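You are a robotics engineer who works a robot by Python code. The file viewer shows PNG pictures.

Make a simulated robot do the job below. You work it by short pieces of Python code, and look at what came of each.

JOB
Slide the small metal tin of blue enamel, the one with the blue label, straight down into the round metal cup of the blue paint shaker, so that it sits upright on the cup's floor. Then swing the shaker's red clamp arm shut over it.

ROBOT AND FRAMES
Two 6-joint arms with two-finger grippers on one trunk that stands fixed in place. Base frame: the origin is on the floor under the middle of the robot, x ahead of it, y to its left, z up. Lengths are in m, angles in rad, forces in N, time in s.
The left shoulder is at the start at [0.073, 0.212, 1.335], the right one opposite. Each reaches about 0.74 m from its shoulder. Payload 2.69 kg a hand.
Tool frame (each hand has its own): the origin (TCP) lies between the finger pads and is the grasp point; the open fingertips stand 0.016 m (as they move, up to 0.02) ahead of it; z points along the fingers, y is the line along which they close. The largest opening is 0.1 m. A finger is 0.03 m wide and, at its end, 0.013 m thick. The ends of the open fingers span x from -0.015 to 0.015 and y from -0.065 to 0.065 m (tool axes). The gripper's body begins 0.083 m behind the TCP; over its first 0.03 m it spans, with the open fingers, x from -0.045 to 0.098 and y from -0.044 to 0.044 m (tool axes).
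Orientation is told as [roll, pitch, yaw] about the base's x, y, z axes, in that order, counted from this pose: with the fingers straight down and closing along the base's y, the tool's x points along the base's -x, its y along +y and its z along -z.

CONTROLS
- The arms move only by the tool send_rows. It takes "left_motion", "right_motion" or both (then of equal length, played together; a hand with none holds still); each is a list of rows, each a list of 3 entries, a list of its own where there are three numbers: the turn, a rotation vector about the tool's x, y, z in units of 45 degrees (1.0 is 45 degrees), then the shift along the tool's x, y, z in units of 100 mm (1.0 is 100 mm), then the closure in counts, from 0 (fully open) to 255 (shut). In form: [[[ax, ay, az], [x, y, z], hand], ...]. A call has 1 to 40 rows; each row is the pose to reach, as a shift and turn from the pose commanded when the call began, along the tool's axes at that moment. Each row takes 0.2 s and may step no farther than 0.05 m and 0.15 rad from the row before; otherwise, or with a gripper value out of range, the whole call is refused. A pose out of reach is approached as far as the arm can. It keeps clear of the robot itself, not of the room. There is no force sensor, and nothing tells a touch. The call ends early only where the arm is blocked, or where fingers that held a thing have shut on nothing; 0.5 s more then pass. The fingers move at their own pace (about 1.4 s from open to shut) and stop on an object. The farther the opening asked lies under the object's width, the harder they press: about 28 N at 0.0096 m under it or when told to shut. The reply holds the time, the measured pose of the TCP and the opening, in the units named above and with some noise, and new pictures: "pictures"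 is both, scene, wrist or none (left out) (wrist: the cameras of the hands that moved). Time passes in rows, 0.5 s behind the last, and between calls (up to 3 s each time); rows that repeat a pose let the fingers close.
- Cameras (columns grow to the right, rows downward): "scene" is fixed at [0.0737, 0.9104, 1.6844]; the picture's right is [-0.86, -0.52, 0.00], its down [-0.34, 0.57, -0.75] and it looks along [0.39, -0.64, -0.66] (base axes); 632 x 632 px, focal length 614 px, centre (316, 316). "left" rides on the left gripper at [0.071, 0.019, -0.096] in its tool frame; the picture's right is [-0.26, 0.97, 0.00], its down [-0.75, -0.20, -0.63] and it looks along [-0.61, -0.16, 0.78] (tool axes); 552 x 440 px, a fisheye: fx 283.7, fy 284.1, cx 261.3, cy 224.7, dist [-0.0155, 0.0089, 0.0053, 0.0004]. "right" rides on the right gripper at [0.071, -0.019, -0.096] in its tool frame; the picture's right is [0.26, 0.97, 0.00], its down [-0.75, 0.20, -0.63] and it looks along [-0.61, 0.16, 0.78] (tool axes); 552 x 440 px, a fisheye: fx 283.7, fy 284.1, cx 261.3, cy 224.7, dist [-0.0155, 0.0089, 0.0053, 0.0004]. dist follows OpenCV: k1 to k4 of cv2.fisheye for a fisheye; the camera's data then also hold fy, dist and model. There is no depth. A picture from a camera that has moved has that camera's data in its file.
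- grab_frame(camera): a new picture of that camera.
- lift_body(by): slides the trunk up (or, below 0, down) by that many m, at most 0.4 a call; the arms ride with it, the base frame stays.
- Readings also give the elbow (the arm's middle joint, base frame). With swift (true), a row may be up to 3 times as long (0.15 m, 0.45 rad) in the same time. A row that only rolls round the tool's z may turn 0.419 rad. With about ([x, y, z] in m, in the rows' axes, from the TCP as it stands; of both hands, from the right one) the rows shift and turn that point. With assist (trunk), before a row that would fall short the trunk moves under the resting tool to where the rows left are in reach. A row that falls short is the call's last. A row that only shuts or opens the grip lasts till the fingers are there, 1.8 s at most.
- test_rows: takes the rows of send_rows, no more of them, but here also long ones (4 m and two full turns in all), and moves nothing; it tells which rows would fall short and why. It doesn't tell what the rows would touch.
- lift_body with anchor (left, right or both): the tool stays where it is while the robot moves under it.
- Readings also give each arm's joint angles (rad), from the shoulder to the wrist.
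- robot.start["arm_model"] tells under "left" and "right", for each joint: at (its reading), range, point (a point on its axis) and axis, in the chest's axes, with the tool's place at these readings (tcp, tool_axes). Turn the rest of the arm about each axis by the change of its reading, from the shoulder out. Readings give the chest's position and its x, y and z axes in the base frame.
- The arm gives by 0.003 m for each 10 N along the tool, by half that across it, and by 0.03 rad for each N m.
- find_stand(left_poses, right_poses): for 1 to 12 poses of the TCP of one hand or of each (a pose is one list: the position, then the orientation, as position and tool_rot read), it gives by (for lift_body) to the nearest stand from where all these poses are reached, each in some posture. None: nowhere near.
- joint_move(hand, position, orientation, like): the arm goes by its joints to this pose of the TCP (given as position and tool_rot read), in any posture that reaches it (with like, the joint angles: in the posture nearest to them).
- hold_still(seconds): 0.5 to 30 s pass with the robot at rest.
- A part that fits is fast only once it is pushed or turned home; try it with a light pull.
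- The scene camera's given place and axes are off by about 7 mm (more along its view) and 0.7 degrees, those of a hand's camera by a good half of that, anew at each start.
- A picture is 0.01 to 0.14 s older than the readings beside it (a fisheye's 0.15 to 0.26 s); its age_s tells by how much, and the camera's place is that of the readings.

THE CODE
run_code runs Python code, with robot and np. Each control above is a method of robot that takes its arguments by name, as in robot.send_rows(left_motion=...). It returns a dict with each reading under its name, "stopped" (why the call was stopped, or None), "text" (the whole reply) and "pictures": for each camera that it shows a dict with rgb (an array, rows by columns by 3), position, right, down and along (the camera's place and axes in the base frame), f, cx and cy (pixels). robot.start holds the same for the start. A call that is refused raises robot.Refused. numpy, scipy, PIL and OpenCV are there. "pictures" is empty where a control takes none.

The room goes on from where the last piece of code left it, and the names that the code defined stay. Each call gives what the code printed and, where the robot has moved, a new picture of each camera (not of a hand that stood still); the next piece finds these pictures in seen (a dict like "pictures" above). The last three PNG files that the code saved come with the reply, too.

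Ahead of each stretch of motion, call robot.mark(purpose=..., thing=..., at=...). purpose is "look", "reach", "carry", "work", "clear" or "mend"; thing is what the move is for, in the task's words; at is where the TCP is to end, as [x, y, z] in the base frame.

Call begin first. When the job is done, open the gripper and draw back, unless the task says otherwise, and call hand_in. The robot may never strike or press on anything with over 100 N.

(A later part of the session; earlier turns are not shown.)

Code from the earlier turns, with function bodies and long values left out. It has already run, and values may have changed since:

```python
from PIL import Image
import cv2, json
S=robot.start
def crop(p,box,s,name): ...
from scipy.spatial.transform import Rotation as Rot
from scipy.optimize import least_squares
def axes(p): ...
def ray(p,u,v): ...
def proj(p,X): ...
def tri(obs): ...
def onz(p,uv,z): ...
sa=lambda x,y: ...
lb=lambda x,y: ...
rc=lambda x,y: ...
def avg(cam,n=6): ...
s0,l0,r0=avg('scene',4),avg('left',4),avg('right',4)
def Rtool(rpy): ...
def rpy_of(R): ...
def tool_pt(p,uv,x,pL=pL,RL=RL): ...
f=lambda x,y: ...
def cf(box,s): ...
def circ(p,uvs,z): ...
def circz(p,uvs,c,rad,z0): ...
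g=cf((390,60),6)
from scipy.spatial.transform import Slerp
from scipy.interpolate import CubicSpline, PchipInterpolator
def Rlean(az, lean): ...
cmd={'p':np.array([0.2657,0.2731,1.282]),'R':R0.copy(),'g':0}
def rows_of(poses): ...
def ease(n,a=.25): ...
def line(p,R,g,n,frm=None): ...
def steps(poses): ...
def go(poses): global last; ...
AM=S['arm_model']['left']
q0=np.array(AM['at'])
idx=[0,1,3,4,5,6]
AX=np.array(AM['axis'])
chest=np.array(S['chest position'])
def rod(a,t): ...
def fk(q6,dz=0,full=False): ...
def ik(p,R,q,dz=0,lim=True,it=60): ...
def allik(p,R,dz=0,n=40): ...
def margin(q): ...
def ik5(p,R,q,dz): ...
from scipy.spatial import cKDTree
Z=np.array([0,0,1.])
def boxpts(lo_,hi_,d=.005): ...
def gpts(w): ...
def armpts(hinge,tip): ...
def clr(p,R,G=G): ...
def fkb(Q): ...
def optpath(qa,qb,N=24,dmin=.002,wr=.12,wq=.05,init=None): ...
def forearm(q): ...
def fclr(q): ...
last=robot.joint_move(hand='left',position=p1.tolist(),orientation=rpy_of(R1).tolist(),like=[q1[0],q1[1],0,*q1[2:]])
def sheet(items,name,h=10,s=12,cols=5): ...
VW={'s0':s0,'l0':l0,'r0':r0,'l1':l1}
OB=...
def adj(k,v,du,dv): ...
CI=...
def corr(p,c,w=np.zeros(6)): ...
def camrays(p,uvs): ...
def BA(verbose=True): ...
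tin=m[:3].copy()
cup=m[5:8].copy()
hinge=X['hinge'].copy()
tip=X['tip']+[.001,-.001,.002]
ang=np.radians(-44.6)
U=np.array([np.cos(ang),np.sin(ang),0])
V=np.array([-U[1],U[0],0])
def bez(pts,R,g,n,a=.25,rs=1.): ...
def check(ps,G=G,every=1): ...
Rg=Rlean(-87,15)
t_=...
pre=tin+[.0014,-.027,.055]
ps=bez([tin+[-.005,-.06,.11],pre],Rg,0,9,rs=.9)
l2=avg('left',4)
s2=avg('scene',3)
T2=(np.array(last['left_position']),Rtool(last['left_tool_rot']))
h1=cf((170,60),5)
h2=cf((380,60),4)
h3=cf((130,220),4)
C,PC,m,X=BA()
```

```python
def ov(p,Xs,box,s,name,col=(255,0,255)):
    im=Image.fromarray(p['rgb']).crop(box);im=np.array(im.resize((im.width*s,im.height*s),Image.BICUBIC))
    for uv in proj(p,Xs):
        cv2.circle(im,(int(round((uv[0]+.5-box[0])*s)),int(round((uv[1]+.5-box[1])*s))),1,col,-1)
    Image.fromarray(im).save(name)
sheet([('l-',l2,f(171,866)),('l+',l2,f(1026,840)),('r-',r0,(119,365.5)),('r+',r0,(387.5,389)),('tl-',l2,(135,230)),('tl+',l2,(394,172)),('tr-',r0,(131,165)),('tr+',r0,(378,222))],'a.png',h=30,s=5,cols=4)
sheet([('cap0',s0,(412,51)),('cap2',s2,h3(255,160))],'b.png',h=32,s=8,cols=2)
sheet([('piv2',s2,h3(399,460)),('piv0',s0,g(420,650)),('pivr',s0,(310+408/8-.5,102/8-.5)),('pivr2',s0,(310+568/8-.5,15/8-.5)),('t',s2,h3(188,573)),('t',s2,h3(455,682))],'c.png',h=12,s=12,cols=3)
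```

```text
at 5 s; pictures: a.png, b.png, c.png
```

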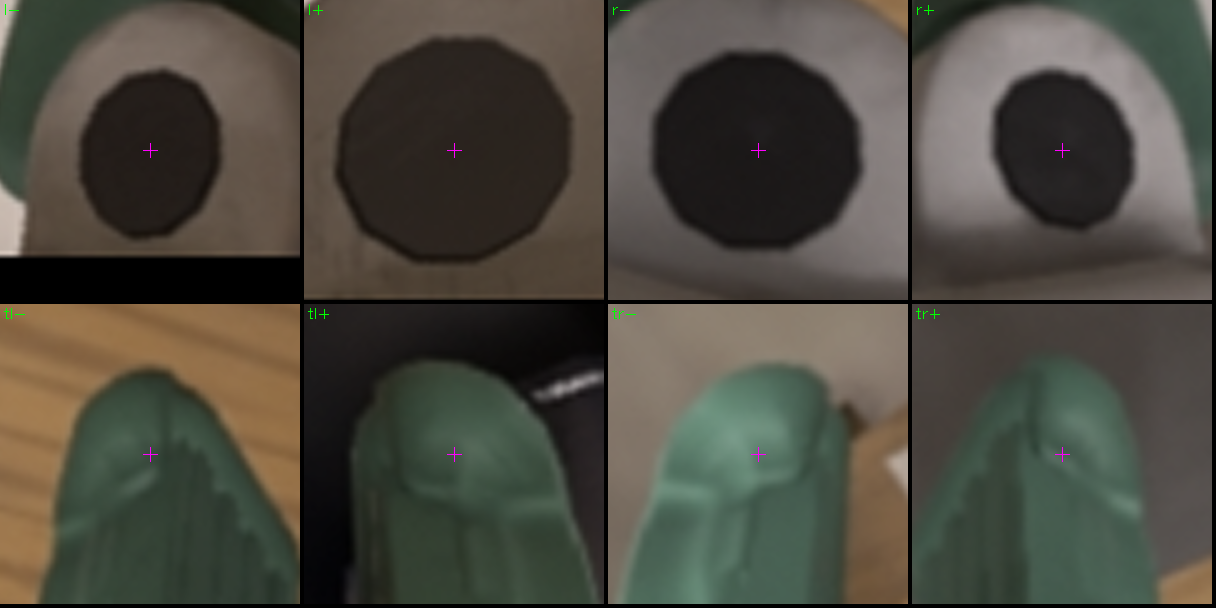

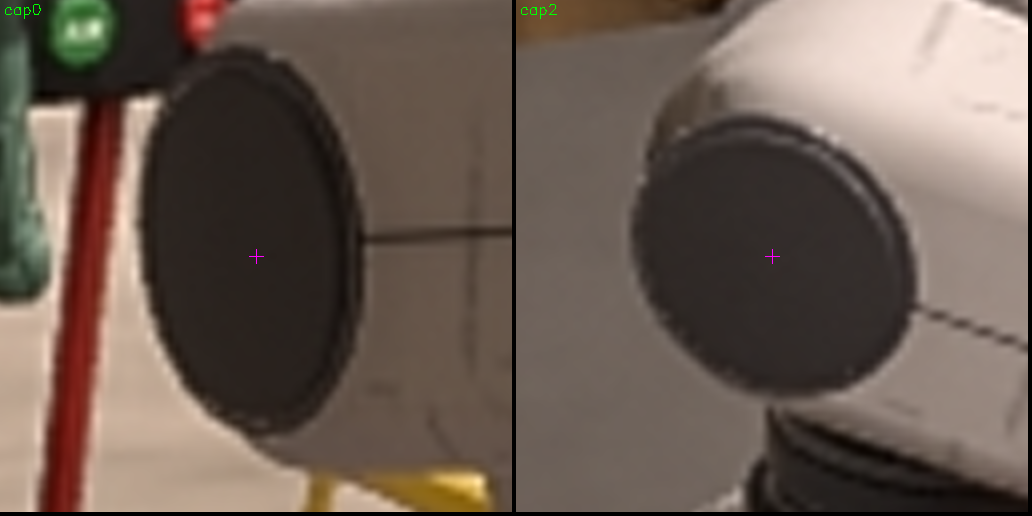

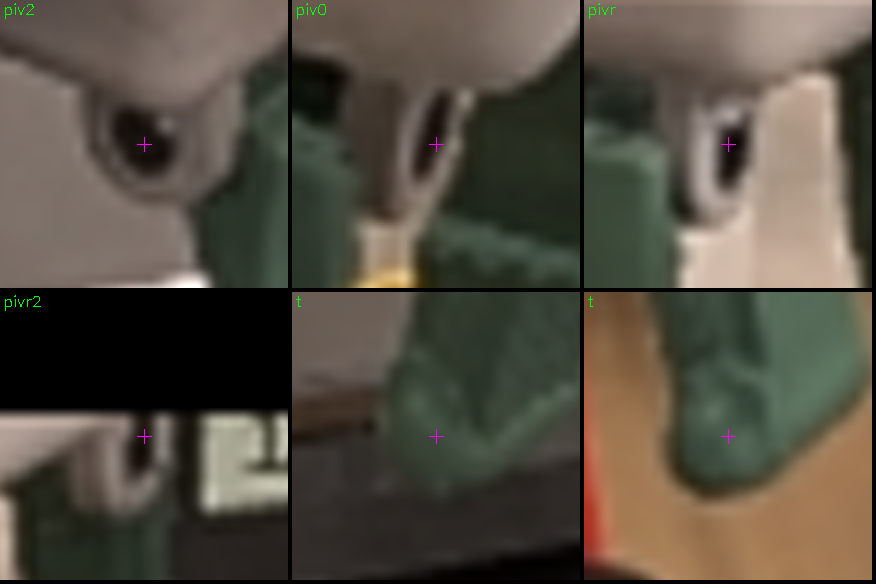

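```python
TL0=(np.array(S['left_position']),Rtool(S['left_tool_rot']));TR0=(np.array(S['right_position']),Rtool(S['right_tool_rot']))
def capax(T,qa):
    q6=qa[6]; a_t=np.array(AM['tool_axes'])@(rod(AX[6],-(q6-q0[6]))@AX[5]); return T[0]-T[1][:,2]*.205,T[1]@a_t
caps=[(capax(TL0,S['left_joint angles']),(412-1.5,51-1.7)),(capax(T2,last['left_joint angles']),np.array(h3(255,160))+[-.8,1.2]))]
GO=[('l2',T2,0,(1,-1),np.array(f(171,866))+[0,.8],1),('l2',T2,0,(1,1),f(1026,840),1),('r0',TR0,0,(1,-1),(118.8,365.5),1),('r0',TR0,0,(1,1),(387.8,388.8),1),
('s0',T2,0,(-1,1),np.array(h3(399,460))+[0,-.3],.6),('s0',TL0,0,(1,1),np.array(g(420,650))+[-.2,-.7],.8),('s0',TR0,0,(1,1),(310+408/8-.3,102/8-.1),.7),('s0',TR0,0,(1,-1),(310+568/8-.6,15/8-.5),.9),
('l2',T2,1,(1,-1),(134.5,213.3),2),('l2',T2,1,(1,1),(391,153.5),2),('r0',TR0,1,(1,-1),(134.5,147),2),('r0',TR0,1,(1,1),(376,202.5),2)]
def BA(verbose=True,pl=1.):
    vs=list(VW);ks=list(OB)
    cr={(k,v):camrays(VW[v],u) for k in CI for v,u in CI[k].items()}
    X0=np.array([tri([(VW[v],uv) for v,uv in OB[k].items()])[0] for k in ks])
    x0=np.r_[np.zeros(18),np.zeros(6*len(vs)),.512,.501,.988,.909,.039,.36,.614,.995,.938,.052,.0456,.012,.031,-.078,.013,.057,.0135,.085,X0.ravel()]
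    n=18+6*len(vs)
    def unpack(x):
        C=dict(zip('slr',x[:18].reshape(3,6)));W=x[18:n].reshape(-1,6)
        return C,W,{v:corr(VW[v],C[v[0]],W[i]) for i,v in enumerate(vs)},x[n:n+18],dict(zip(ks,x[n+18:].reshape(-1,3)))
    def res(x,show=False):
        C,W,P,m,X=unpack(x);o=[]
        for v in vs:
            kk=[k for k in ks if v in OB[k]]
            if not kk: continue
            e=proj(P[v],[X[k] for k in kk])-np.array([OB[k][v] for k in kk]);o.append(e.ravel()/.6)
            if show:print(v,'rms',e.std().round(2),[(k,a.round(1)) for k,a in zip(kk,e) if np.abs(a).max()>1.2])
        cs={'tt':(m[0],m[1],m[2],m[4]),'tb':(m[0],m[1],m[3],m[4]),'co':(m[5],m[6],m[7],m[9]),'ci':(m[5],m[6],m[7],m[10]),'cfl':(m[5],m[6],m[8],m[10])}
        for (k,v),d in cr.items():
            d=d@axes(P[v]).T;c=cs[k];t=(c[2]-P[v]['position'][2])/d[:,2];Y=P[v]['position']+d*t[:,None]
            e=np.hypot(Y[:,0]-c[0],Y[:,1]-c[1])-c[3];o.append(e/(t/P[v]['f']*1.0+.0007))
            if show:print(k,v,(e.mean()*1e3).round(1),(e.std()*1e3).round(1),end=' | ')
        Pn={v:corr(VW[v],C[v[0]]) for v in ('l2','r0')};Pn['s0']=P['s0']
        for v,T,j,sg,uv,sd in GO:
            e=proj(Pn[v],T[0]+T[1]@(m[11+3*j:14+3*j]*[*sg,1]))[0]-uv;o.append(e/sd)
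            if show:print(v,j,e.round(1),end=' | ')
        for (w,a),uv in caps:
            e=proj(P['s0'],w+a*m[17])[0]-uv;o.append(e/1.)
            if show:print('cap',e.round(1),end=' | ')
        o+=[C['s']/[.005,.005,.008,.008,.008,.008]/pl,C['l']/[.0025,.0025,.004,.005,.005,.005]/pl,C['r']/[.0025,.0025,.004,.005,.005,.005]/pl,(W/[.0004,.0004,.0004,.001,.001,.001]).ravel(),(X['dot'][:2]-m[:2])/.0005,(m[14:17]-[.013,.057,.0135])/.002]
        return np.concatenate(o)
    r=least_squares(res,x0,loss='soft_l1',f_scale=1.5,x_scale=.001,max_nfev=30)
    if verbose:res(r.x,True)
    sd=np.sqrt(np.diag(np.linalg.inv(r.jac.T@r.jac)))
    C,W,P,m,X=unpack(r.x);print('\n',C,'\n',m,'\nsd',sd[n:n+18]);return C,P,m,X
_=BA(False,3.)
C,PC,m,X=BA(True,1.2)
for k in ('dot','tip','hinge','sb1'):print(k,X[k])
```

```text
Traceback (most recent call last):
  File "code24", line 5
    caps=[(capax(TL0,S['left_joint angles']),(412-1.5,51-1.7)),(capax(T2,last['left_joint angles']),np.array(h3(255,160))+[-.8,1.2]))]
                                                                                                                                    ^
SyntaxError: closing parenthesis ')' does not match opening parenthesis '['
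at 5 s; pictures: none, as the robot has not moved
```

```python
TL0=(np.array(S['left_position']),Rtool(S['left_tool_rot']));TR0=(np.array(S['right_position']),Rtool(S['right_tool_rot']))
def capax(T,qa):
    q6=qa[6]; a_t=np.array(AM['tool_axes'])@(rod(AX[6],-(q6-q0[6]))@AX[5]); return T[0]-T[1][:,2]*.205,T[1]@a_t
caps=[(capax(TL0,S['left_joint angles']),(412-1.5,51-1.7)),(capax(T2,last['left_joint angles']),np.array(h3(255,160))+[-.8,1.2])]
GO=[('l2',T2,0,(1,-1),np.array(f(171,866))+[0,.8],1),('l2',T2,0,(1,1),f(1026,840),1),('r0',TR0,0,(1,-1),(118.8,365.5),1),('r0',TR0,0,(1,1),(387.8,388.8),1),
('s0',T2,0,(-1,1),np.array(h3(399,460))+[0,-.3],.6),('s0',TL0,0,(1,1),np.array(g(420,650))+[-.2,-.7],.8),('s0',TR0,0,(1,1),(310+408/8-.3,102/8-.1),.7),('s0',TR0,0,(1,-1),(310+568/8-.6,15/8-.5),.9),
('l2',T2,1,(1,-1),(134.5,213.3),2),('l2',T2,1,(1,1),(391,153.5),2),('r0',TR0,1,(1,-1),(134.5,147),2),('r0',TR0,1,(1,1),(376,202.5),2)]
def BA(verbose=True,pl=1.):
    vs=list(VW);ks=list(OB)
    cr={(k,v):camrays(VW[v],u) for k in CI for v,u in CI[k].items()}
    X0=np.array([tri([(VW[v],uv) for v,uv in OB[k].items()])[0] for k in ks])
    x0=np.r_[np.zeros(18),np.zeros(6*len(vs)),.512,.501,.988,.909,.039,.36,.614,.995,.938,.052,.0456,.012,.031,-.078,.013,.057,.0135,.085,X0.ravel()]
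    n=18+6*len(vs)
    def unpack(x):
        C=dict(zip('slr',x[:18].reshape(3,6)));W=x[18:n].reshape(-1,6)
        return C,W,{v:corr(VW[v],C[v[0]],W[i]) for i,v in enumerate(vs)},x[n:n+18],dict(zip(ks,x[n+18:].reshape(-1,3)))
    def res(x,show=False):
        C,W,P,m,X=unpack(x);o=[]
        for v in vs:
            kk=[k for k in ks if v in OB[k]]
            if not kk: continue
            e=proj(P[v],[X[k] for k in kk])-np.array([OB[k][v] for k in kk]);o.append(e.ravel()/.6)
            if show:print(v,'rms',e.std().round(2),[(k,a.round(1)) for k,a in zip(kk,e) if np.abs(a).max()>1.2])
        cs={'tt':(m[0],m[1],m[2],m[4]),'tb':(m[0],m[1],m[3],m[4]),'co':(m[5],m[6],m[7],m[9]),'ci':(m[5],m[6],m[7],m[10]),'cfl':(m[5],m[6],m[8],m[10])}
        for (k,v),d in cr.items():
            d=d@axes(P[v]).T;c=cs[k];t=(c[2]-P[v]['position'][2])/d[:,2];Y=P[v]['position']+d*t[:,None]
            e=np.hypot(Y[:,0]-c[0],Y[:,1]-c[1])-c[3];o.append(e/(t/P[v]['f']*1.0+.0007))
            if show:print(k,v,(e.mean()*1e3).round(1),(e.std()*1e3).round(1),end=' | ')
        Pn={v:corr(VW[v],C[v[0]]) for v in ('l2','r0')};Pn['s0']=P['s0']
        for v,T,j,sg,uv,sd in GO:
            e=proj(Pn[v],T[0]+T[1]@(m[11+3*j:14+3*j]*[*sg,1]))[0]-uv;o.append(e/sd)
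            if show:print(v,j,e.round(1),end=' | ')
        for (w,a),uv in caps:
            e=proj(P['s0'],w+a*m[17])[0]-uv;o.append(e/1.)
            if show:print('cap',e.round(1),end=' | ')
        o+=[C['s']/[.005,.005,.008,.008,.008,.008]/pl,C['l']/[.0025,.0025,.004,.005,.005,.005]/pl,C['r']/[.0025,.0025,.004,.005,.005,.005]/pl,(W/[.0004,.0004,.0004,.001,.001,.001]).ravel(),(X['dot'][:2]-m[:2])/.0005,(m[14:17]-[.013,.057,.0135])/.002]
        return np.concatenate(o)
    r=least_squares(res,x0,loss='soft_l1',f_scale=1.5,x_scale=.001,max_nfev=30)
    if verbose:res(r.x,True)
    sd=np.sqrt(np.diag(np.linalg.inv(r.jac.T@r.jac)))
    C,W,P,m,X=unpack(r.x);print('\n',C,'\n',m,'\nsd',sd[n:n+18]);return C,P,m,X
_=BA(False,3.)
C,PC,m,X=BA(True,1.2)
for k in ('dot','tip','hinge','sb1'):print(k,X[k])
```

```text
{'s': array([ 0.002 , -0.0033, -0.0081, -0.0116, -0.0051,  0.0086]), 'l': array([ 0.0016, -0.0052,  0.0093,  0.0016, -0.0048,  0.0013]), 'r': array([ 0.0022, -0.0006,  0.0019,  0.0042,  0.0011,  0.0033])} 
 [ 0.5136  0.5017  0.9842  0.9035  0.0388  0.3615  0.6148  0.9904  0.9312
  0.0522  0.0462  0.0116  0.0318 -0.0747  0.0132  0.0585  0.0154  0.0863] 
sd [0.0006 0.0008 0.0013 0.0018 0.0003 0.0007 0.0008 0.0012 0.0016 0.0003
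 0.0004 0.0007 0.0004 0.0011 0.0011 0.0011 0.0019 0.0017]
s0 rms 0.25 []
l0 rms 0.41 [('hinge', array([0.8, 1.5]))]
r0 rms 0.61 [('tip', array([ 0.5, -3.1]))]
l1 rms 0.31 []
l2 rms 0.33 []
tt s0 0.1 0.7 | tt r0 1.0 1.8 | tt l1 -0.5 0.5 | tt l2 0.2 0.3 | tb s0 0.3 0.4 | tb r0 0.1 1.0 | tb l1 -0.3 1.0 | tb l2 -0.3 0.4 | co s0 0.4 0.4 | co l1 -0.3 1.1 | co l0 -0.8 0.8 | co l2 0.2 0.9 | ci s0 -0.1 0.3 | ci l1 1.0 0.9 | ci l2 -1.0 1.0 | cfl s0 0.3 0.3 | cfl l1 -0.2 0.5 | l2 0 [ 0.2 -0.1] | l2 0 [ 0.2 -0.1] | r0 0 [-0.2  0.2] | r0 0 [-0.2 -0.2] | s0 0 [ 0.  -0.2] | s0 0 [ 0.2 -0.3] | s0 0 [ 0.4 -0.1] | s0 0 [0.1 0.2] | l2 1 [-1.7  0.1] | l2 1 [-2.   0.9] | r0 1 [1.5 0.2] | r0 1 [2.2 0.5] | cap [-0.1  0.4] | cap [ 0.  -0.3] | 
 {'s': array([ 0.0022, -0.0026, -0.0078, -0.0102, -0.0053,  0.0082]), 'l': array([ 0.0016, -0.0049,  0.0089,  0.001 , -0.0047,  0.0006]), 'r': array([ 0.0021, -0.0003,  0.0015,  0.0034,  0.0014,  0.0025])} 
 [ 0.5136  0.5015  0.9848  0.9042  0.0388  0.3614  0.6145  0.9909  0.9317
  0.0522  0.0461  0.0115  0.0319 -0.0752  0.013   0.0586  0.0151  0.0863] 
sd [0.0006 0.0008 0.0013 0.0018 0.0003 0.0006 0.0008 0.0012 0.0016 0.0003
 0.0004 0.0007 0.0004 0.001  0.0011 0.0011 0.0018 0.0016]
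dot [0.5137 0.5016 0.9863]
tip [0.4616 0.5136 1.129 ]
hinge [0.401  0.5749 1.0184]
sb1 [0.5024 0.2862 0.9109]
at 5 s; pictures: none, as the robot has not moved
```

```python
tin=np.array([.5136,.5016,.9845]);cup=np.array([.3614,.6146,.9907]);hinge=X['hinge'].copy();tip=X['tip']+[.001,-.001,.002]
TA=cKDTree(armpts(hinge,tip)); TH=cKDTree(np.array([cup[0],cup[1],0])+boxpts([-.075,.066,.91],[.075,.17,1.073])@np.array([U,V,Z]))
pg=tin-Rg[:,2]*.0025+[-.0006,0,0]
ps=bez([pg+[0,-.006,.022],pg],Rg,0,7,a=.3);check(ps,every=2)
robot.mark(purpose='reach',thing='small metal tin of blue enamel',at=pg.tolist())
go(ps+[(pg,Rg,115)]);
l3=avg('left',4);s3=avg('scene',3);T3=(np.array(last['left_position']),Rtool(last['left_tool_rot']))
crop(l3,(120,90,420,360),4,'a.png');crop(s3,(140,260,320,490),5,'b.png')
```

```text
(np.float64(0.013260872377700312), 3.965536374627779e-16)
[0.513 0.476 1.043] [ 0.76  0.82  0.87 -2.74  1.72 -1.84] 0.12 0.028 0.117 0.078
[0.513 0.486 1.023] [ 0.77  0.81  0.77 -2.75  1.63 -1.87] 0.11 0.022 0.107 0.061
[0.513 0.497 0.999] [ 0.79  0.79  0.63 -2.77  1.51 -1.92] 0.09 0.018 0.096 0.039
[0.513 0.501 0.987] [ 0.8   0.78  0.54 -2.78  1.44 -1.94] 0.08 0.02 0.091 0.029
time: 7.5
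left_position: [0.5126, 0.5011, 0.987]
left_tool_rot: [-0.001, -0.262, 1.623]
left_gripper_width: 0.078
left_joint angles: [0.808, 0.78, 0.0, 0.531, -2.78, 1.435, -1.941]
left_elbow: [0.2856, 0.3827, 1.2311]
right_position: [0.5266, 0.0176, 1.3428]
right_tool_rot: [0.0, 0.001, 0.0]
right_gripper_width: 0.0997
right_joint angles: [1.969, 0.096, 0.0, 0.14, -2.728, 2.007, -2.758]
right_elbow: [0.3364, -0.1078, 1.4701]
left joints allow a turn about the tool's z of: [1.047, -4.887]
trunk travel left (down, up): [-0.892, 0.048]
chest position: [-0.0006, 0.0005, 1.334]
chest axes: [[1.0, -0.0001, -0.0001], [0.0001, 1.0, -0.0001], [0.0001, 0.0001, 1.0]]
cmd [0.513  0.501  0.9869] err [-0.0004  0.0001  0.0001] [ 0.0003 -0.001  -0.0004]
at 8 s; pictures: scene, left, a.png, b.png
```

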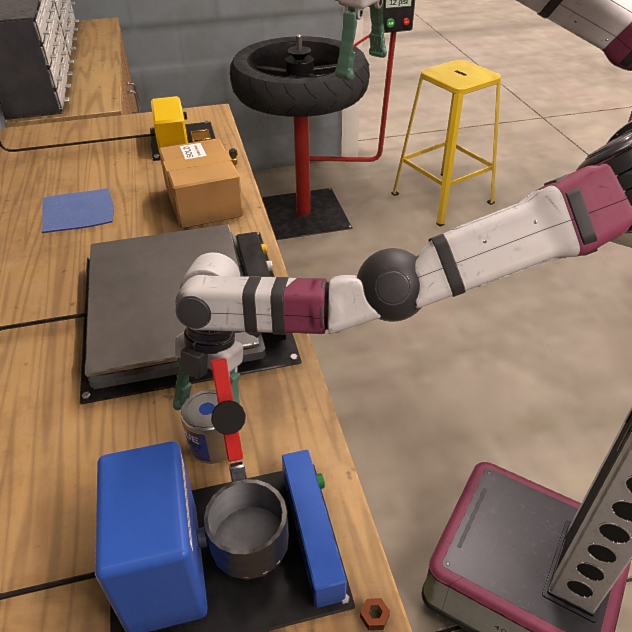

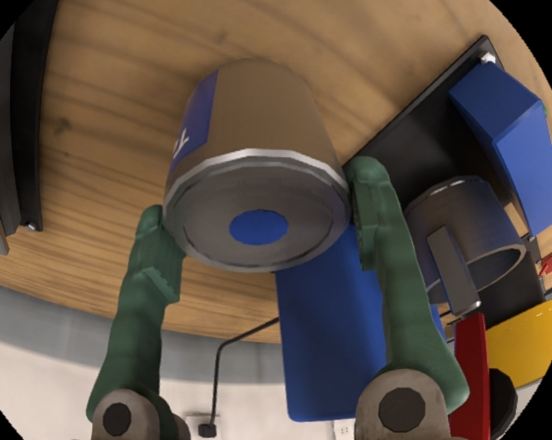

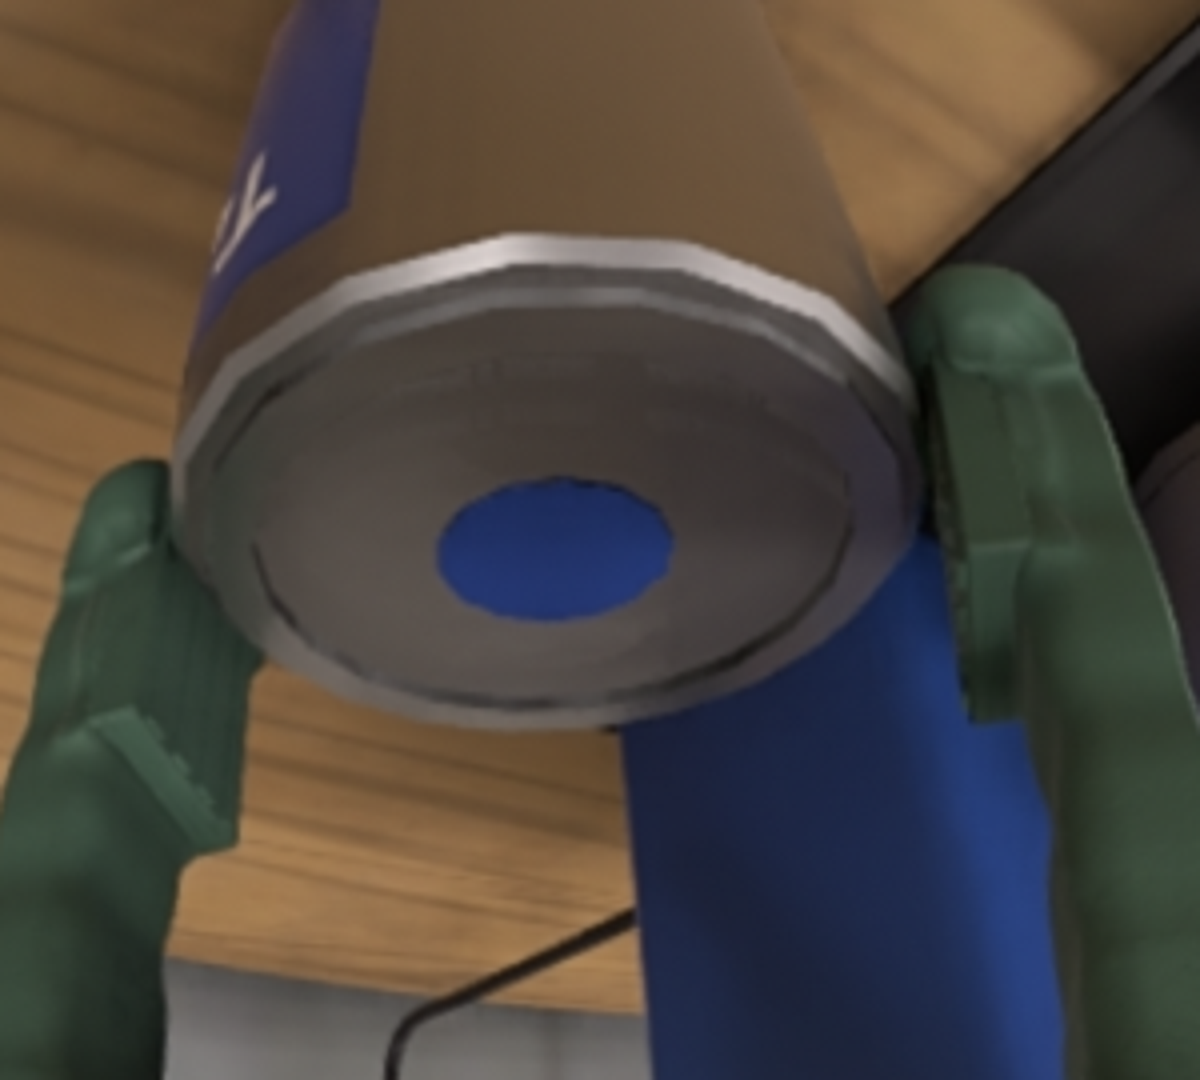

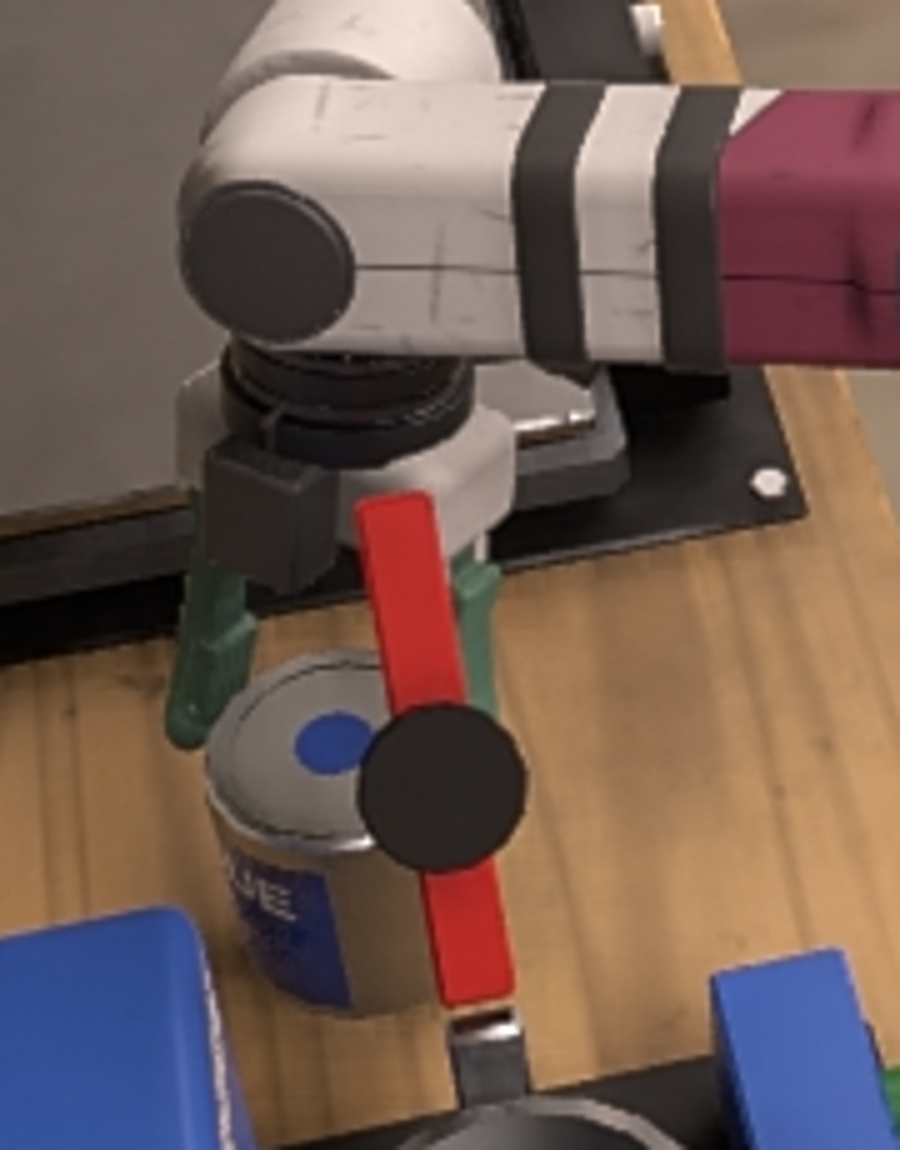

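```python
k1=cf((120,90),4)
print('dot pred',proj(corr(l3,C['l']),X['dot']),'seen',k1(556,552))
th=np.linspace(0,2*np.pi,48,endpoint=False);ring=np.c_[np.cos(th),np.sin(th),0*th]
TINP=np.vstack([(tin+ring*.039-Z*h-pg)@Rg for h in np.linspace(0,.0806,12)])
GT=np.vstack([gpts(.078),TINP])
c0=np.array([cup[0],cup[1],0]);UVZ=np.array([U,V,Z])
TO=cKDTree(np.vstack([c0+boxpts([-.1,-.125,.91],[.1,-.066,.962])@UVZ,c0+boxpts([.052,-.01,.95],[.061,.01,1.022],.003)@UVZ]+[cup+ring*.052-Z*h for h in np.linspace(0,.06,8)]))
def spl(pts,Rs,n,g,a=.25):
    P=np.array([cmd['p']]+list(pts));d=np.r_[0,np.cumsum(np.linalg.norm(np.diff(P,axis=0),axis=1))];d/=d[-1]
    cs=CubicSpline(d,P,bc_type='natural');sl=Slerp(d,Rot.from_matrix([cmd['R']]+list(Rs)))
    return [(cs(s_),sl(min(1,s_)).as_matrix(),g) for s_ in ease(n,a)]
Rc=Rlean(-89,15); off=Rg.T@(T3[0]-tin)
pseat=np.array([cup[0],cup[1],.9315+.0806])+Rc@off;print(pseat)
plift=pg+[-.001,-.022,.04]
ps=bez([pg+[0,-.003,.018],plift],Rg,115,6,a=.3);check(ps,GT,2)
robot.mark(purpose='carry',thing='small metal tin of blue enamel',at=pseat.tolist())
go(ps);
l4=avg('left',3);T4=(np.array(last['left_position']),Rtool(last['left_tool_rot']))
Image.fromarray(np.hstack([l3['rgb'][40:320,120:420],l4['rgb'][40:320,120:420]])).resize((1500,700),Image.BICUBIC).save('a.png')
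```

```text
dot pred [[260.7773 230.5579]] seen (258.5, 227.5)
[0.3604 0.6141 1.0146]
(np.float64(0.01099804704869377), 4.1832042998158786e-17)
[0.513 0.5   0.99 ] [ 0.8   0.78  0.56 -2.78  1.46 -1.93] 0.08 0.019 0.081 0.031
[0.513 0.493 1.008] [ 0.77  0.8   0.69 -2.76  1.56 -1.9 ] 0.1 0.019 0.088 0.048
[0.512 0.481 1.025] [ 0.75  0.8   0.81 -2.75  1.65 -1.86] 0.11 0.026 0.098 0.063
[0.512 0.479 1.027] [ 0.75  0.8   0.83 -2.75  1.67 -1.85] 0.11 0.027 0.1 0.065
time: 9.0
left_position: [0.5113, 0.4789, 1.0261]
left_tool_rot: [0.001, -0.26, 1.623]
left_gripper_width: 0.0778
left_joint angles: [0.754, 0.803, 0.0, 0.822, -2.749, 1.663, -1.852]
left_elbow: [0.2786, 0.391, 1.2236]
right_position: [0.5275, 0.0189, 1.3415]
right_tool_rot: [0.0, 0.003, 0.0]
right_gripper_width: 0.0997
right_joint angles: [1.969, 0.096, 0.0, 0.138, -2.728, 2.007, -2.758]
right_elbow: [0.3364, -0.1078, 1.4701]
left joints allow a turn about the tool's z of: [1.047, -4.712]
trunk travel left (down, up): [-0.892, 0.048]
chest position: [0.0003, -0.0004, 1.3352]
chest axes: [[1.0, 0.0, -0.0006], [0.0, 1.0, -0.0005], [0.0006, 0.0005, 1.0]]
cmd [0.512  0.479  1.0269] err [-0.0007 -0.0001 -0.0008] [-0.0018  0.0009  0.0001]
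at 9 s; pictures: scene, left, a.png
```

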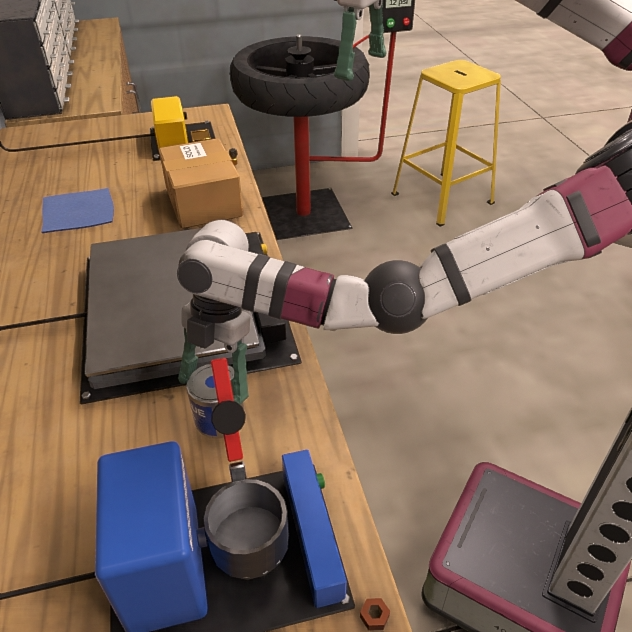

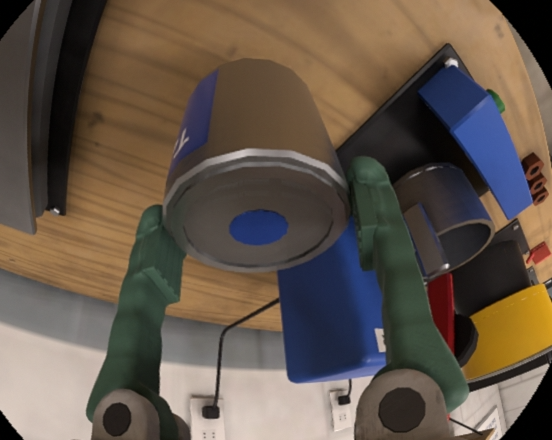

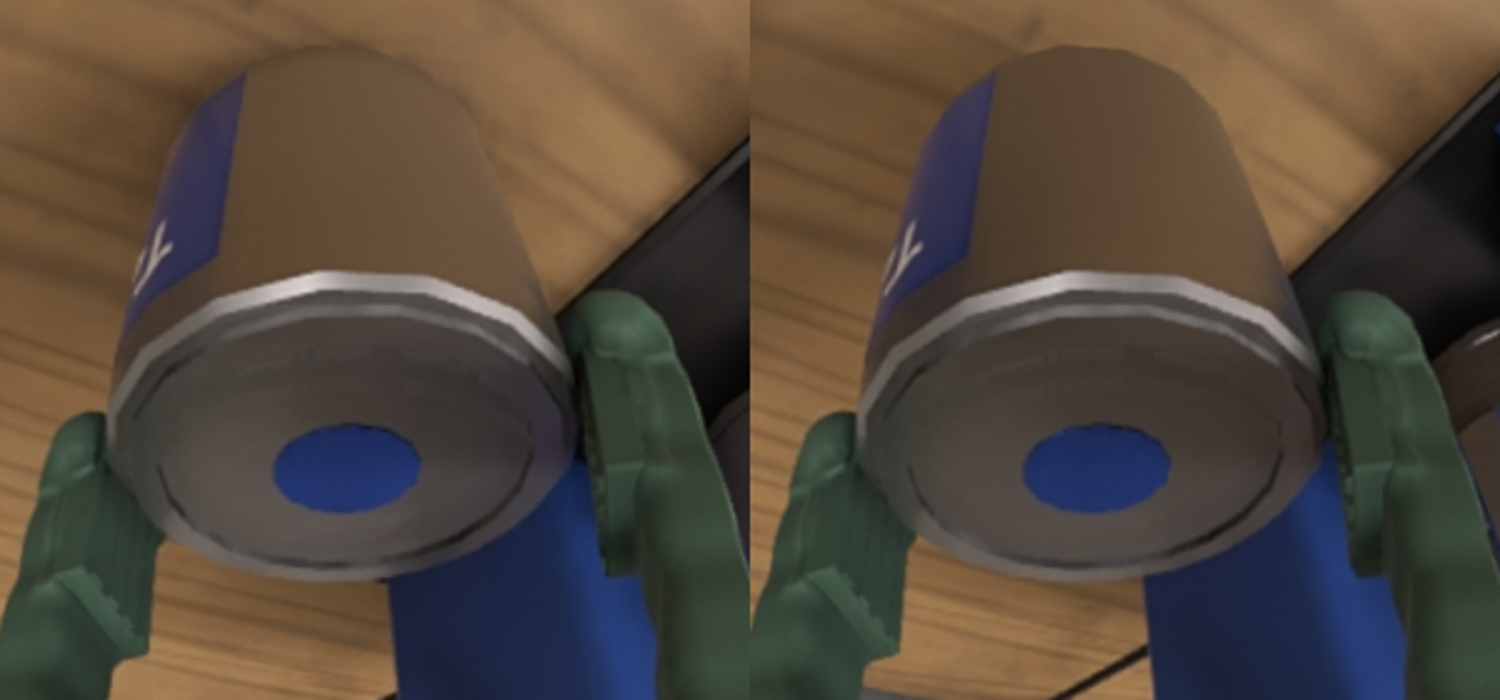

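```python
pab=pseat+Z*.078
way=[np.array(x) for x in ([.475,.44,1.062],[.40,.445,1.083],[.345,.51,1.094],[.335,.575,1.098])]+[pab]
ps=spl(way,[Rg,Rg,Rc,Rc,Rc],20,115,a=.2);check(ps,GT,1)
print([round(TO.query(p+GT@R.T)[0].min(),3) for p,R,g_ in ps])
for az in (-92,-89,-86,-83):
    R=Rlean(az,15);print(az,[tuple(map(float,clr(pseat+Z*h,R,GT))) for h in (.078,.05,.03,.015,0)],[tuple(map(float,clr(pseat+Z*h,R,gpts(.086)))) for h in (.03,.015,0)])
print(robot.test_rows(left_motion=rows_of(ps+[(pseat,Rc,115)]))['text'])
```

```text
(np.float64(0.022646897084262093), 0.008663412133941678)
[0.511 0.477 1.029] [ 0.74  0.8   0.85 -2.75  1.68 -1.84] 0.12 0.027 0.102 0.066
[0.507 0.471 1.033] [ 0.72  0.81  0.92 -2.73  1.72 -1.82] 0.13 0.028 0.106 0.071
[0.5   0.462 1.041] [ 0.69  0.81  1.02 -2.71  1.78 -1.78] 0.15 0.03 0.113 0.078
[0.49  0.45  1.052] [ 0.65  0.83  1.14 -2.68  1.86 -1.73] 0.15 0.037 0.122 0.089
[0.475 0.44  1.062] [ 0.61  0.85  1.27 -2.63  1.93 -1.67] 0.07 0.048 0.13 0.101
[0.456 0.435 1.07 ] [ 0.56  0.89  1.38 -2.57  1.99 -1.62] 0.02 0.056 0.134 0.111
[0.435 0.435 1.076] [ 0.49  0.94  1.49 -2.48  2.01 -1.56] -0.0 0.052 0.136 0.121
[0.414 0.439 1.08 ] [ 0.43  1.01  1.57 -2.39  2.01 -1.51] -0.0 0.046 0.136 0.13
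[0.394 0.448 1.084] [ 0.36  1.09  1.62 -2.3   1.97 -1.47] 0.03 0.042 0.134 0.138
[0.377 0.461 1.087] [ 0.29  1.17  1.64 -2.21  1.91 -1.46] 0.1 0.038 0.13 0.143
[0.363 0.477 1.09 ] [ 0.21  1.26  1.64 -2.12  1.83 -1.47] 0.18 0.028 0.119 0.148
[0.352 0.496 1.092] [ 0.14  1.35  1.62 -2.05  1.74 -1.5 ] 0.27 0.016 0.108 0.153
[0.342 0.516 1.095] [ 0.07  1.43  1.57 -1.98  1.65 -1.55] 0.36 0.011 0.097 0.156
[0.335 0.538 1.097] [ 0.01  1.48  1.51 -1.92  1.57 -1.61] 0.44 0.016 0.087 0.158
[0.333 0.559 1.098] [-0.01  1.51  1.43 -1.89  1.52 -1.69] 0.49 0.018 0.074 0.159
[0.336 0.579 1.098] [ 0.03  1.48  1.33 -1.92  1.52 -1.78] 0.49 0.017 0.057 0.158
[0.345 0.595 1.096] [ 0.1   1.44  1.23 -1.98  1.54 -1.87] 0.46 0.014 0.04 0.153
[0.353 0.606 1.094] [ 0.17  1.4   1.15 -2.04  1.56 -1.93] 0.45 0.014 0.026 0.149
[0.359 0.612 1.093] [ 0.22  1.38  1.09 -2.07  1.57 -1.97] 0.44 0.015 0.018 0.147
[0.36  0.614 1.093] [ 0.23  1.37  1.07 -2.09  1.57 -1.98] 0.44 0.015 0.015 0.147
[np.float64(0.086), np.float64(0.085), np.float64(0.081), np.float64(0.076), np.float64(0.069), np.float64(0.06), np.float64(0.05), np.float64(0.041), np.float64(0.039), np.float64(0.042), np.float64(0.045), np.float64(0.033), np.float64(0.023), np.float64(0.023), np.float64(0.02), np.float64(0.016), np.float64(0.013), np.float64(0.013), np.float64(0.013), np.float64(0.014)]
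-92 [(0.015, 0.017), (0.015, 0.016), (0.014, 0.016), (0.014, 0.016), (0.012, 0.016)] [(0.016, 0.012), (0.014, 0.012), (0.012, 0.012)]
-89 [(0.015, 0.015), (0.015, 0.014), (0.014, 0.014), (0.014, 0.014), (0.014, 0.014)] [(0.017, 0.011), (0.015, 0.011), (0.014, 0.011)]
-86 [(0.015, 0.014), (0.015, 0.013), (0.014, 0.013), (0.015, 0.013), (0.016, 0.013)] [(0.02, 0.009), (0.017, 0.009), (0.015, 0.009)]
-83 [(0.015, 0.013), (0.015, 0.012), (0.015, 0.012), (0.015, 0.012), (0.017, 0.012)] [(0.022, 0.008), (0.019, 0.008), (0.016, 0.008)]
every row is in reach
at 9 s; pictures: scene
```

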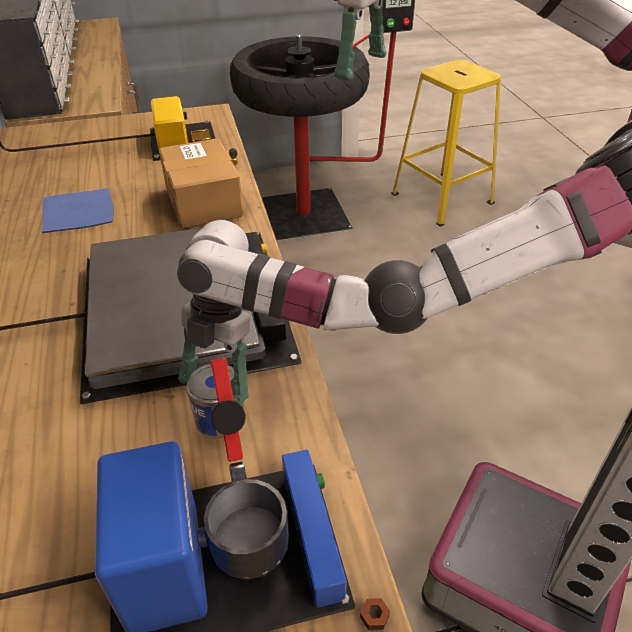

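```python
pab=pseat+Z*.079
way=[np.array(x) for x in ([.475,.44,1.052],[.395,.442,1.074],[.333,.505,1.094],[.326,.572,1.101])]+[pab]
ps=spl(way,[Rlean(-92,15),Rlean(-100,15),Rlean(-100,15),Rlean(-94,15),Rc],20,115,a=.2);check(ps,GT,1)
print([float(round(TO.query(p+GT@R.T)[0].min(),3)) for p,R,g_ in ps])
print(robot.test_rows(left_motion=rows_of(ps+[(pseat,Rc,115)]))['text'])
```

```text
(np.float64(0.023539759066810814), 0.03738492640613375)
[0.511 0.477 1.028] [ 0.74  0.8   0.85 -2.74  1.68 -1.85] 0.12 0.027 0.102 0.066
[0.506 0.47  1.032] [ 0.71  0.81  0.93 -2.73  1.72 -1.83] 0.14 0.028 0.106 0.07
[0.498 0.46  1.038] [ 0.67  0.81  1.04 -2.7   1.78 -1.8 ] 0.16 0.029 0.114 0.077
[0.486 0.447 1.046] [ 0.62  0.83  1.18 -2.66  1.85 -1.77] 0.16 0.035 0.124 0.087
[0.469 0.437 1.055] [ 0.56  0.86  1.33 -2.6   1.91 -1.74] 0.1 0.046 0.132 0.098
[0.448 0.433 1.061] [ 0.49  0.9   1.45 -2.53  1.95 -1.71] 0.06 0.054 0.137 0.109
[0.426 0.433 1.067] [ 0.42  0.97  1.56 -2.43  1.95 -1.68] 0.06 0.055 0.139 0.12
[0.404 0.439 1.072] [ 0.34  1.05  1.64 -2.33  1.92 -1.66] 0.09 0.05 0.14 0.131
[0.383 0.448 1.077] [ 0.26  1.14  1.7  -2.23  1.87 -1.63] 0.14 0.047 0.139 0.139
[0.365 0.461 1.082] [ 0.18  1.25  1.72 -2.13  1.79 -1.6 ] 0.22 0.045 0.137 0.147
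[0.35  0.476 1.087] [ 0.09  1.36  1.72 -2.03  1.69 -1.6 ] 0.32 0.042 0.133 0.156
[0.338 0.495 1.092] [-0.    1.46  1.69 -1.94  1.57 -1.63] 0.44 0.033 0.124 0.165
[0.329 0.516 1.096] [-0.09  1.56  1.64 -1.85  1.46 -1.66] 0.55 0.025 0.112 0.17
[0.323 0.539 1.099] [-0.15  1.61  1.56 -1.79  1.39 -1.71] 0.62 0.028 0.099 0.172
[0.323 0.561 1.101] [-0.14  1.6   1.46 -1.78  1.39 -1.77] 0.62 0.028 0.082 0.171
[0.33  0.581 1.1  ] [-0.05  1.54  1.35 -1.85  1.45 -1.84] 0.56 0.024 0.062 0.166
[0.342 0.596 1.098] [ 0.07  1.46  1.24 -1.94  1.51 -1.9 ] 0.49 0.018 0.043 0.158
[0.352 0.606 1.096] [ 0.16  1.41  1.15 -2.02  1.55 -1.95] 0.46 0.015 0.028 0.152
[0.358 0.612 1.094] [ 0.21  1.38  1.09 -2.07  1.57 -1.97] 0.44 0.015 0.019 0.149
[0.36  0.614 1.094] [ 0.23  1.37  1.08 -2.09  1.57 -1.98] 0.44 0.015 0.016 0.147
[0.086, 0.084, 0.079, 0.073, 0.064, 0.053, 0.041, 0.031, 0.032, 0.037, 0.042, 0.035, 0.026, 0.026, 0.027, 0.023, 0.016, 0.014, 0.014, 0.014]
every row is in reach
at 9 s; pictures: scene
```

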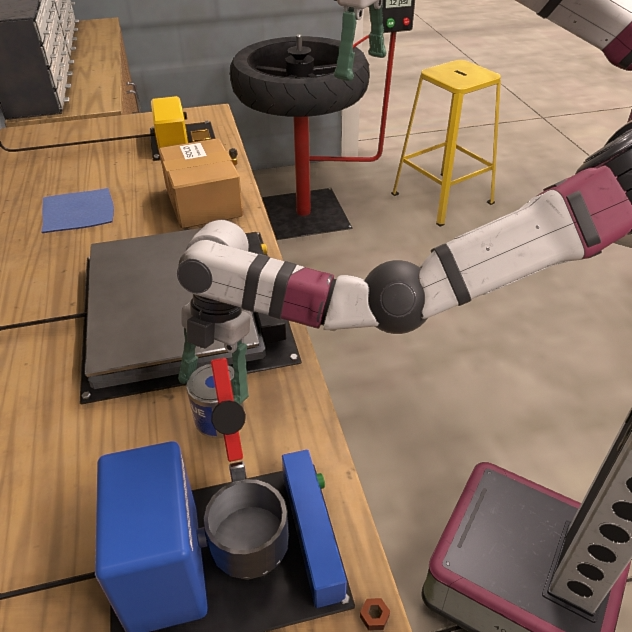

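```python
robot.mark(purpose='carry',thing='small metal tin of blue enamel',at=pseat.tolist())
go(ps);
l5=avg('left',4);s5=avg('scene',4);T5=(np.array(last['left_position']),Rtool(last['left_tool_rot']))
def tinrings(T):
    loc=np.vstack([(tin+ring*.0388-Z*h-T3[0])@T3[1] for h in (0,.0806)]);return T[0]+loc@T[1].T
cupr=np.vstack([cup+ring*.0522,cup+ring*.0461])
ov(corr(l5,C['l']),np.vstack([tinrings(T5),cupr]),(110,0,410,290),4,'a.png')
ov(corr(s5,C['s']),np.vstack([tinrings(T5),cupr]),(170,400,320,590),6,'b.png')
```

```text
time: 13.9
left_position: [0.3611, 0.6141, 1.0938]
left_tool_rot: [0.006, -0.266, 1.585]
left_gripper_width: 0.0778
left_joint angles: [0.237, 1.37, 0.0, 1.079, -2.093, 1.58, -1.986]
left_elbow: [0.1344, 0.4905, 1.2875]
right_position: [0.5276, 0.0175, 1.3425]
right_tool_rot: [-0.002, 0.001, 0.0]
right_gripper_width: 0.0997
right_joint angles: [1.969, 0.096, 0.0, 0.138, -2.728, 2.005, -2.758]
right_elbow: [0.337, -0.1093, 1.4716]
left joints allow a turn about the tool's z of: [0.873, -4.887]
trunk travel left (down, up): [-0.892, 0.048]
chest position: [0.0003, 0.0, 1.3352]
chest axes: [[1.0, 0.0, -0.0006], [0.0, 1.0, -0.0009], [0.0006, 0.0009, 1.0]]
cmd [0.3604 0.6141 1.0936] err [ 0.0007 -0.      0.0002] [ 0.0041  0.0059 -0.0017]
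at 14 s; pictures: scene, left, a.png, b.png
```

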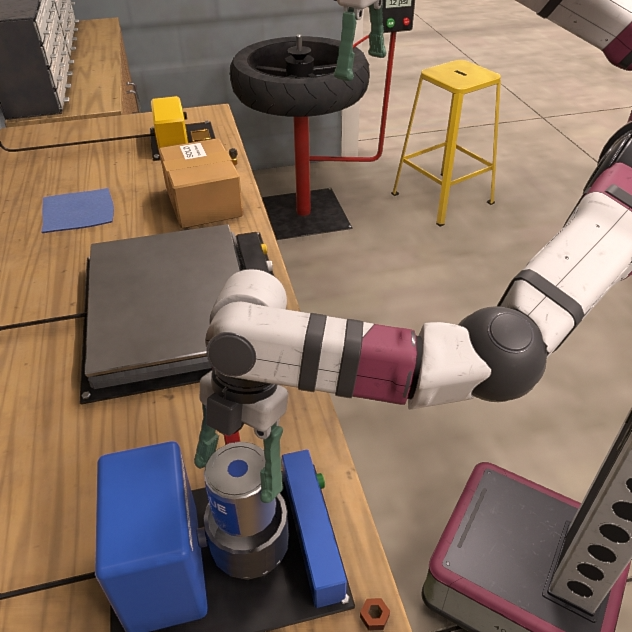

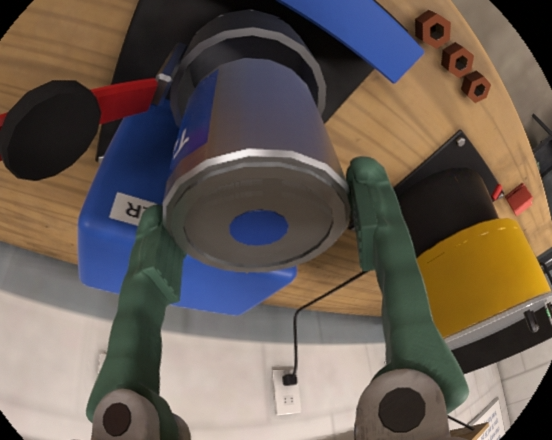

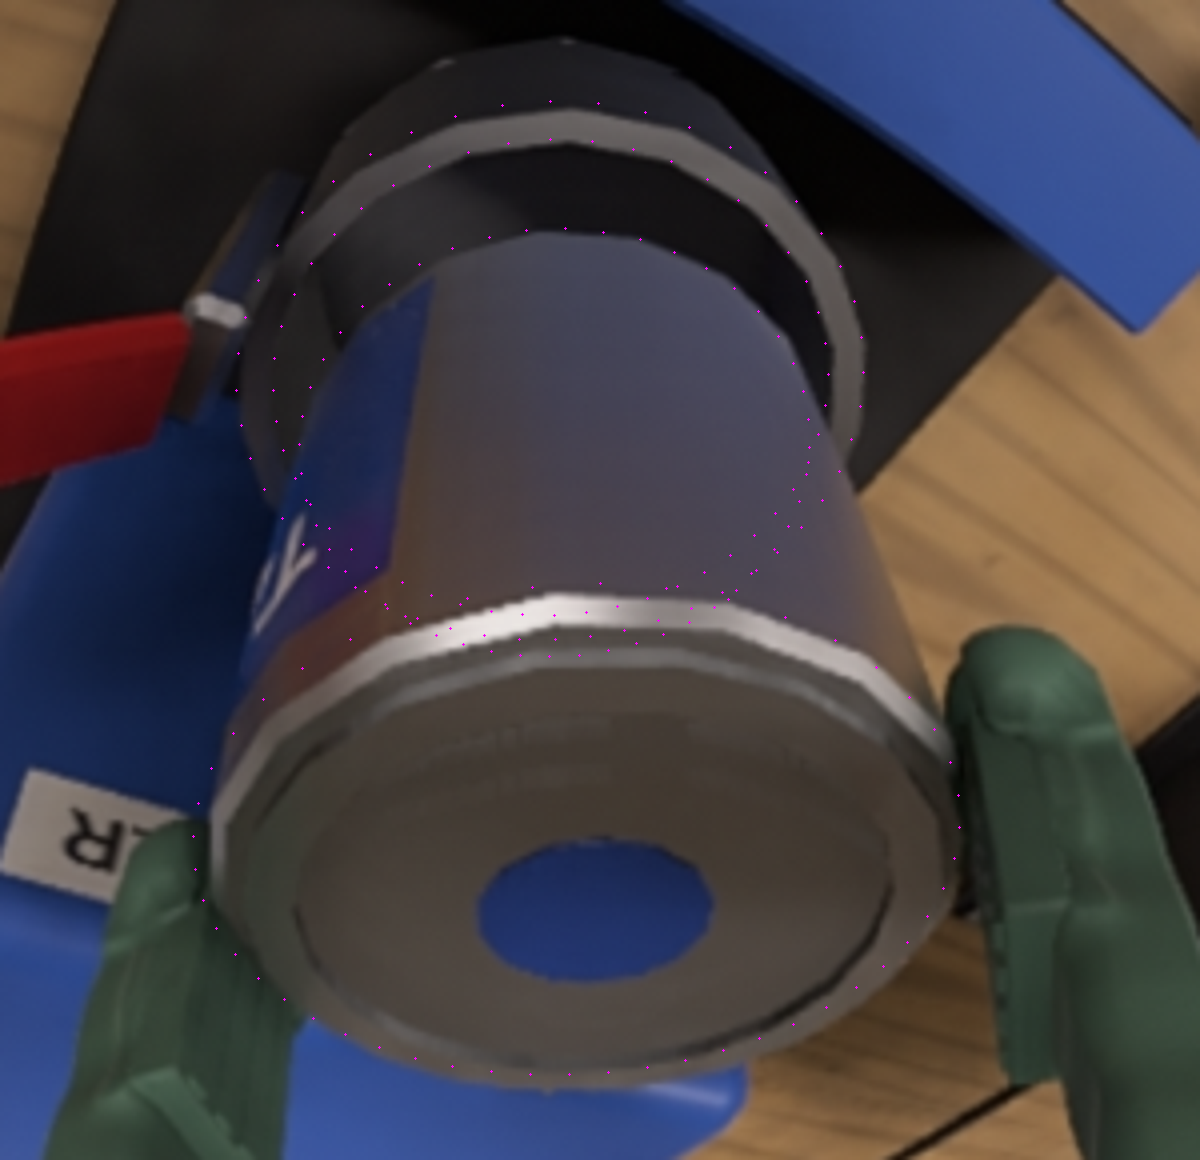

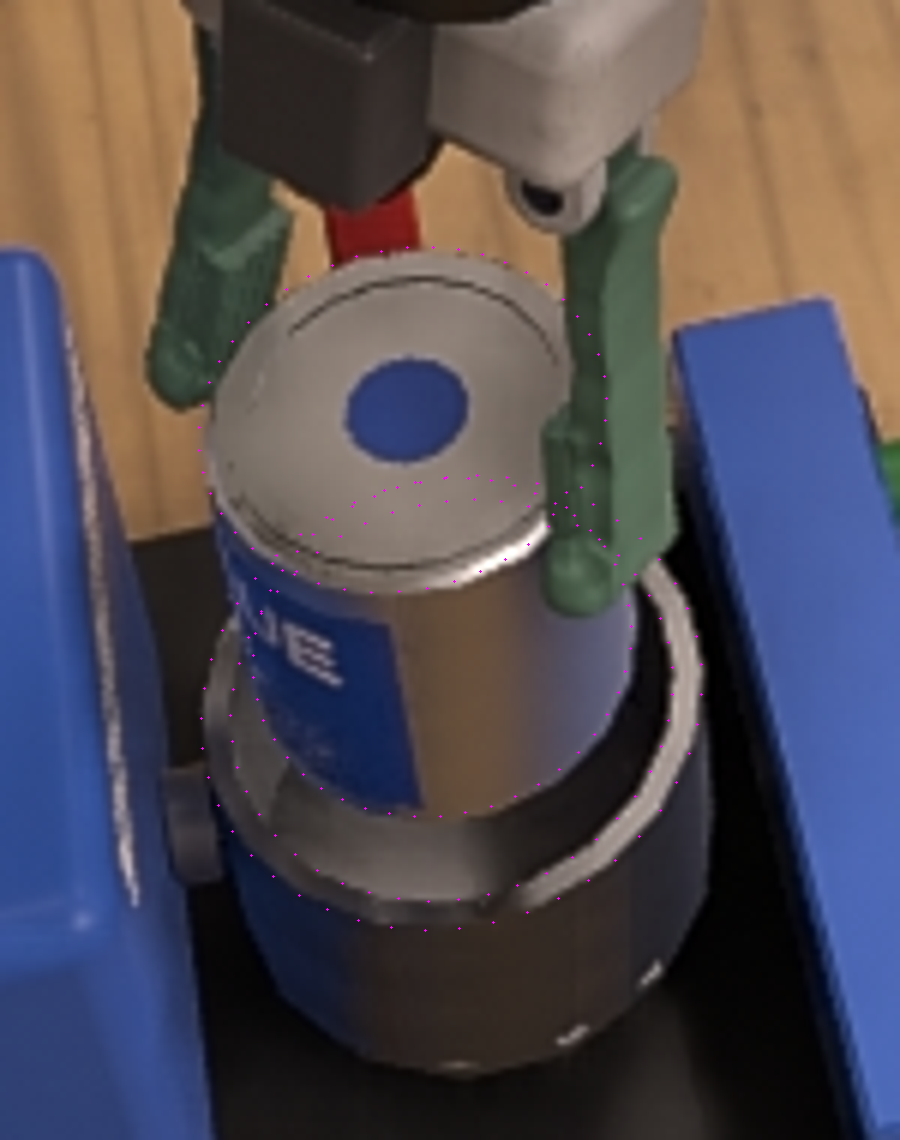

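```python
pdown=pseat+[0,0,-.001]
robot.mark(purpose='carry',thing='small metal tin of blue enamel',at=pdown.tolist())
ps=line(pdown,Rc,115,12);go(ps)
l6=avg('left',4);s6=avg('scene',4);T6=(np.array(last['left_position']),Rtool(last['left_tool_rot']))
ov(corr(l6,C['l']),np.vstack([tinrings(T6)[:48],cupr]),(110,40,410,320),4,'a.png')
ov(corr(s6,C['s']),np.vstack([tinrings(T6)[:48],cupr]),(170,440,320,590),7,'b.png')
```

```text
time: 16.5
left_position: [0.3608, 0.6129, 1.018]
left_tool_rot: [0.0, -0.261, 1.584]
left_gripper_width: 0.0778
left_joint angles: [0.215, 1.211, 0.0, 0.983, -2.21, 1.435, -2.021]
left_elbow: [0.1399, 0.4791, 1.2433]
right_position: [0.5273, 0.0166, 1.3425]
right_tool_rot: [0.0, 0.001, 0.0]
right_gripper_width: 0.0997
right_joint angles: [1.969, 0.096, 0.0, 0.138, -2.728, 2.005, -2.758]
right_elbow: [0.337, -0.1093, 1.4716]
left joints allow a turn about the tool's z of: [0.873, -4.887]
trunk travel left (down, up): [-0.892, 0.048]
chest position: [-0.0009, -0.0008, 1.335]
chest axes: [[1.0, 0.0, 0.0002], [0.0, 1.0, 0.0005], [-0.0002, -0.0005, 1.0]]
cmd [0.3604 0.6141 1.0136] err [ 0.0004 -0.0012  0.0044] [-0.0008 -0.     -0.0042]
at 17 s; pictures: scene, left, a.png, b.png
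```

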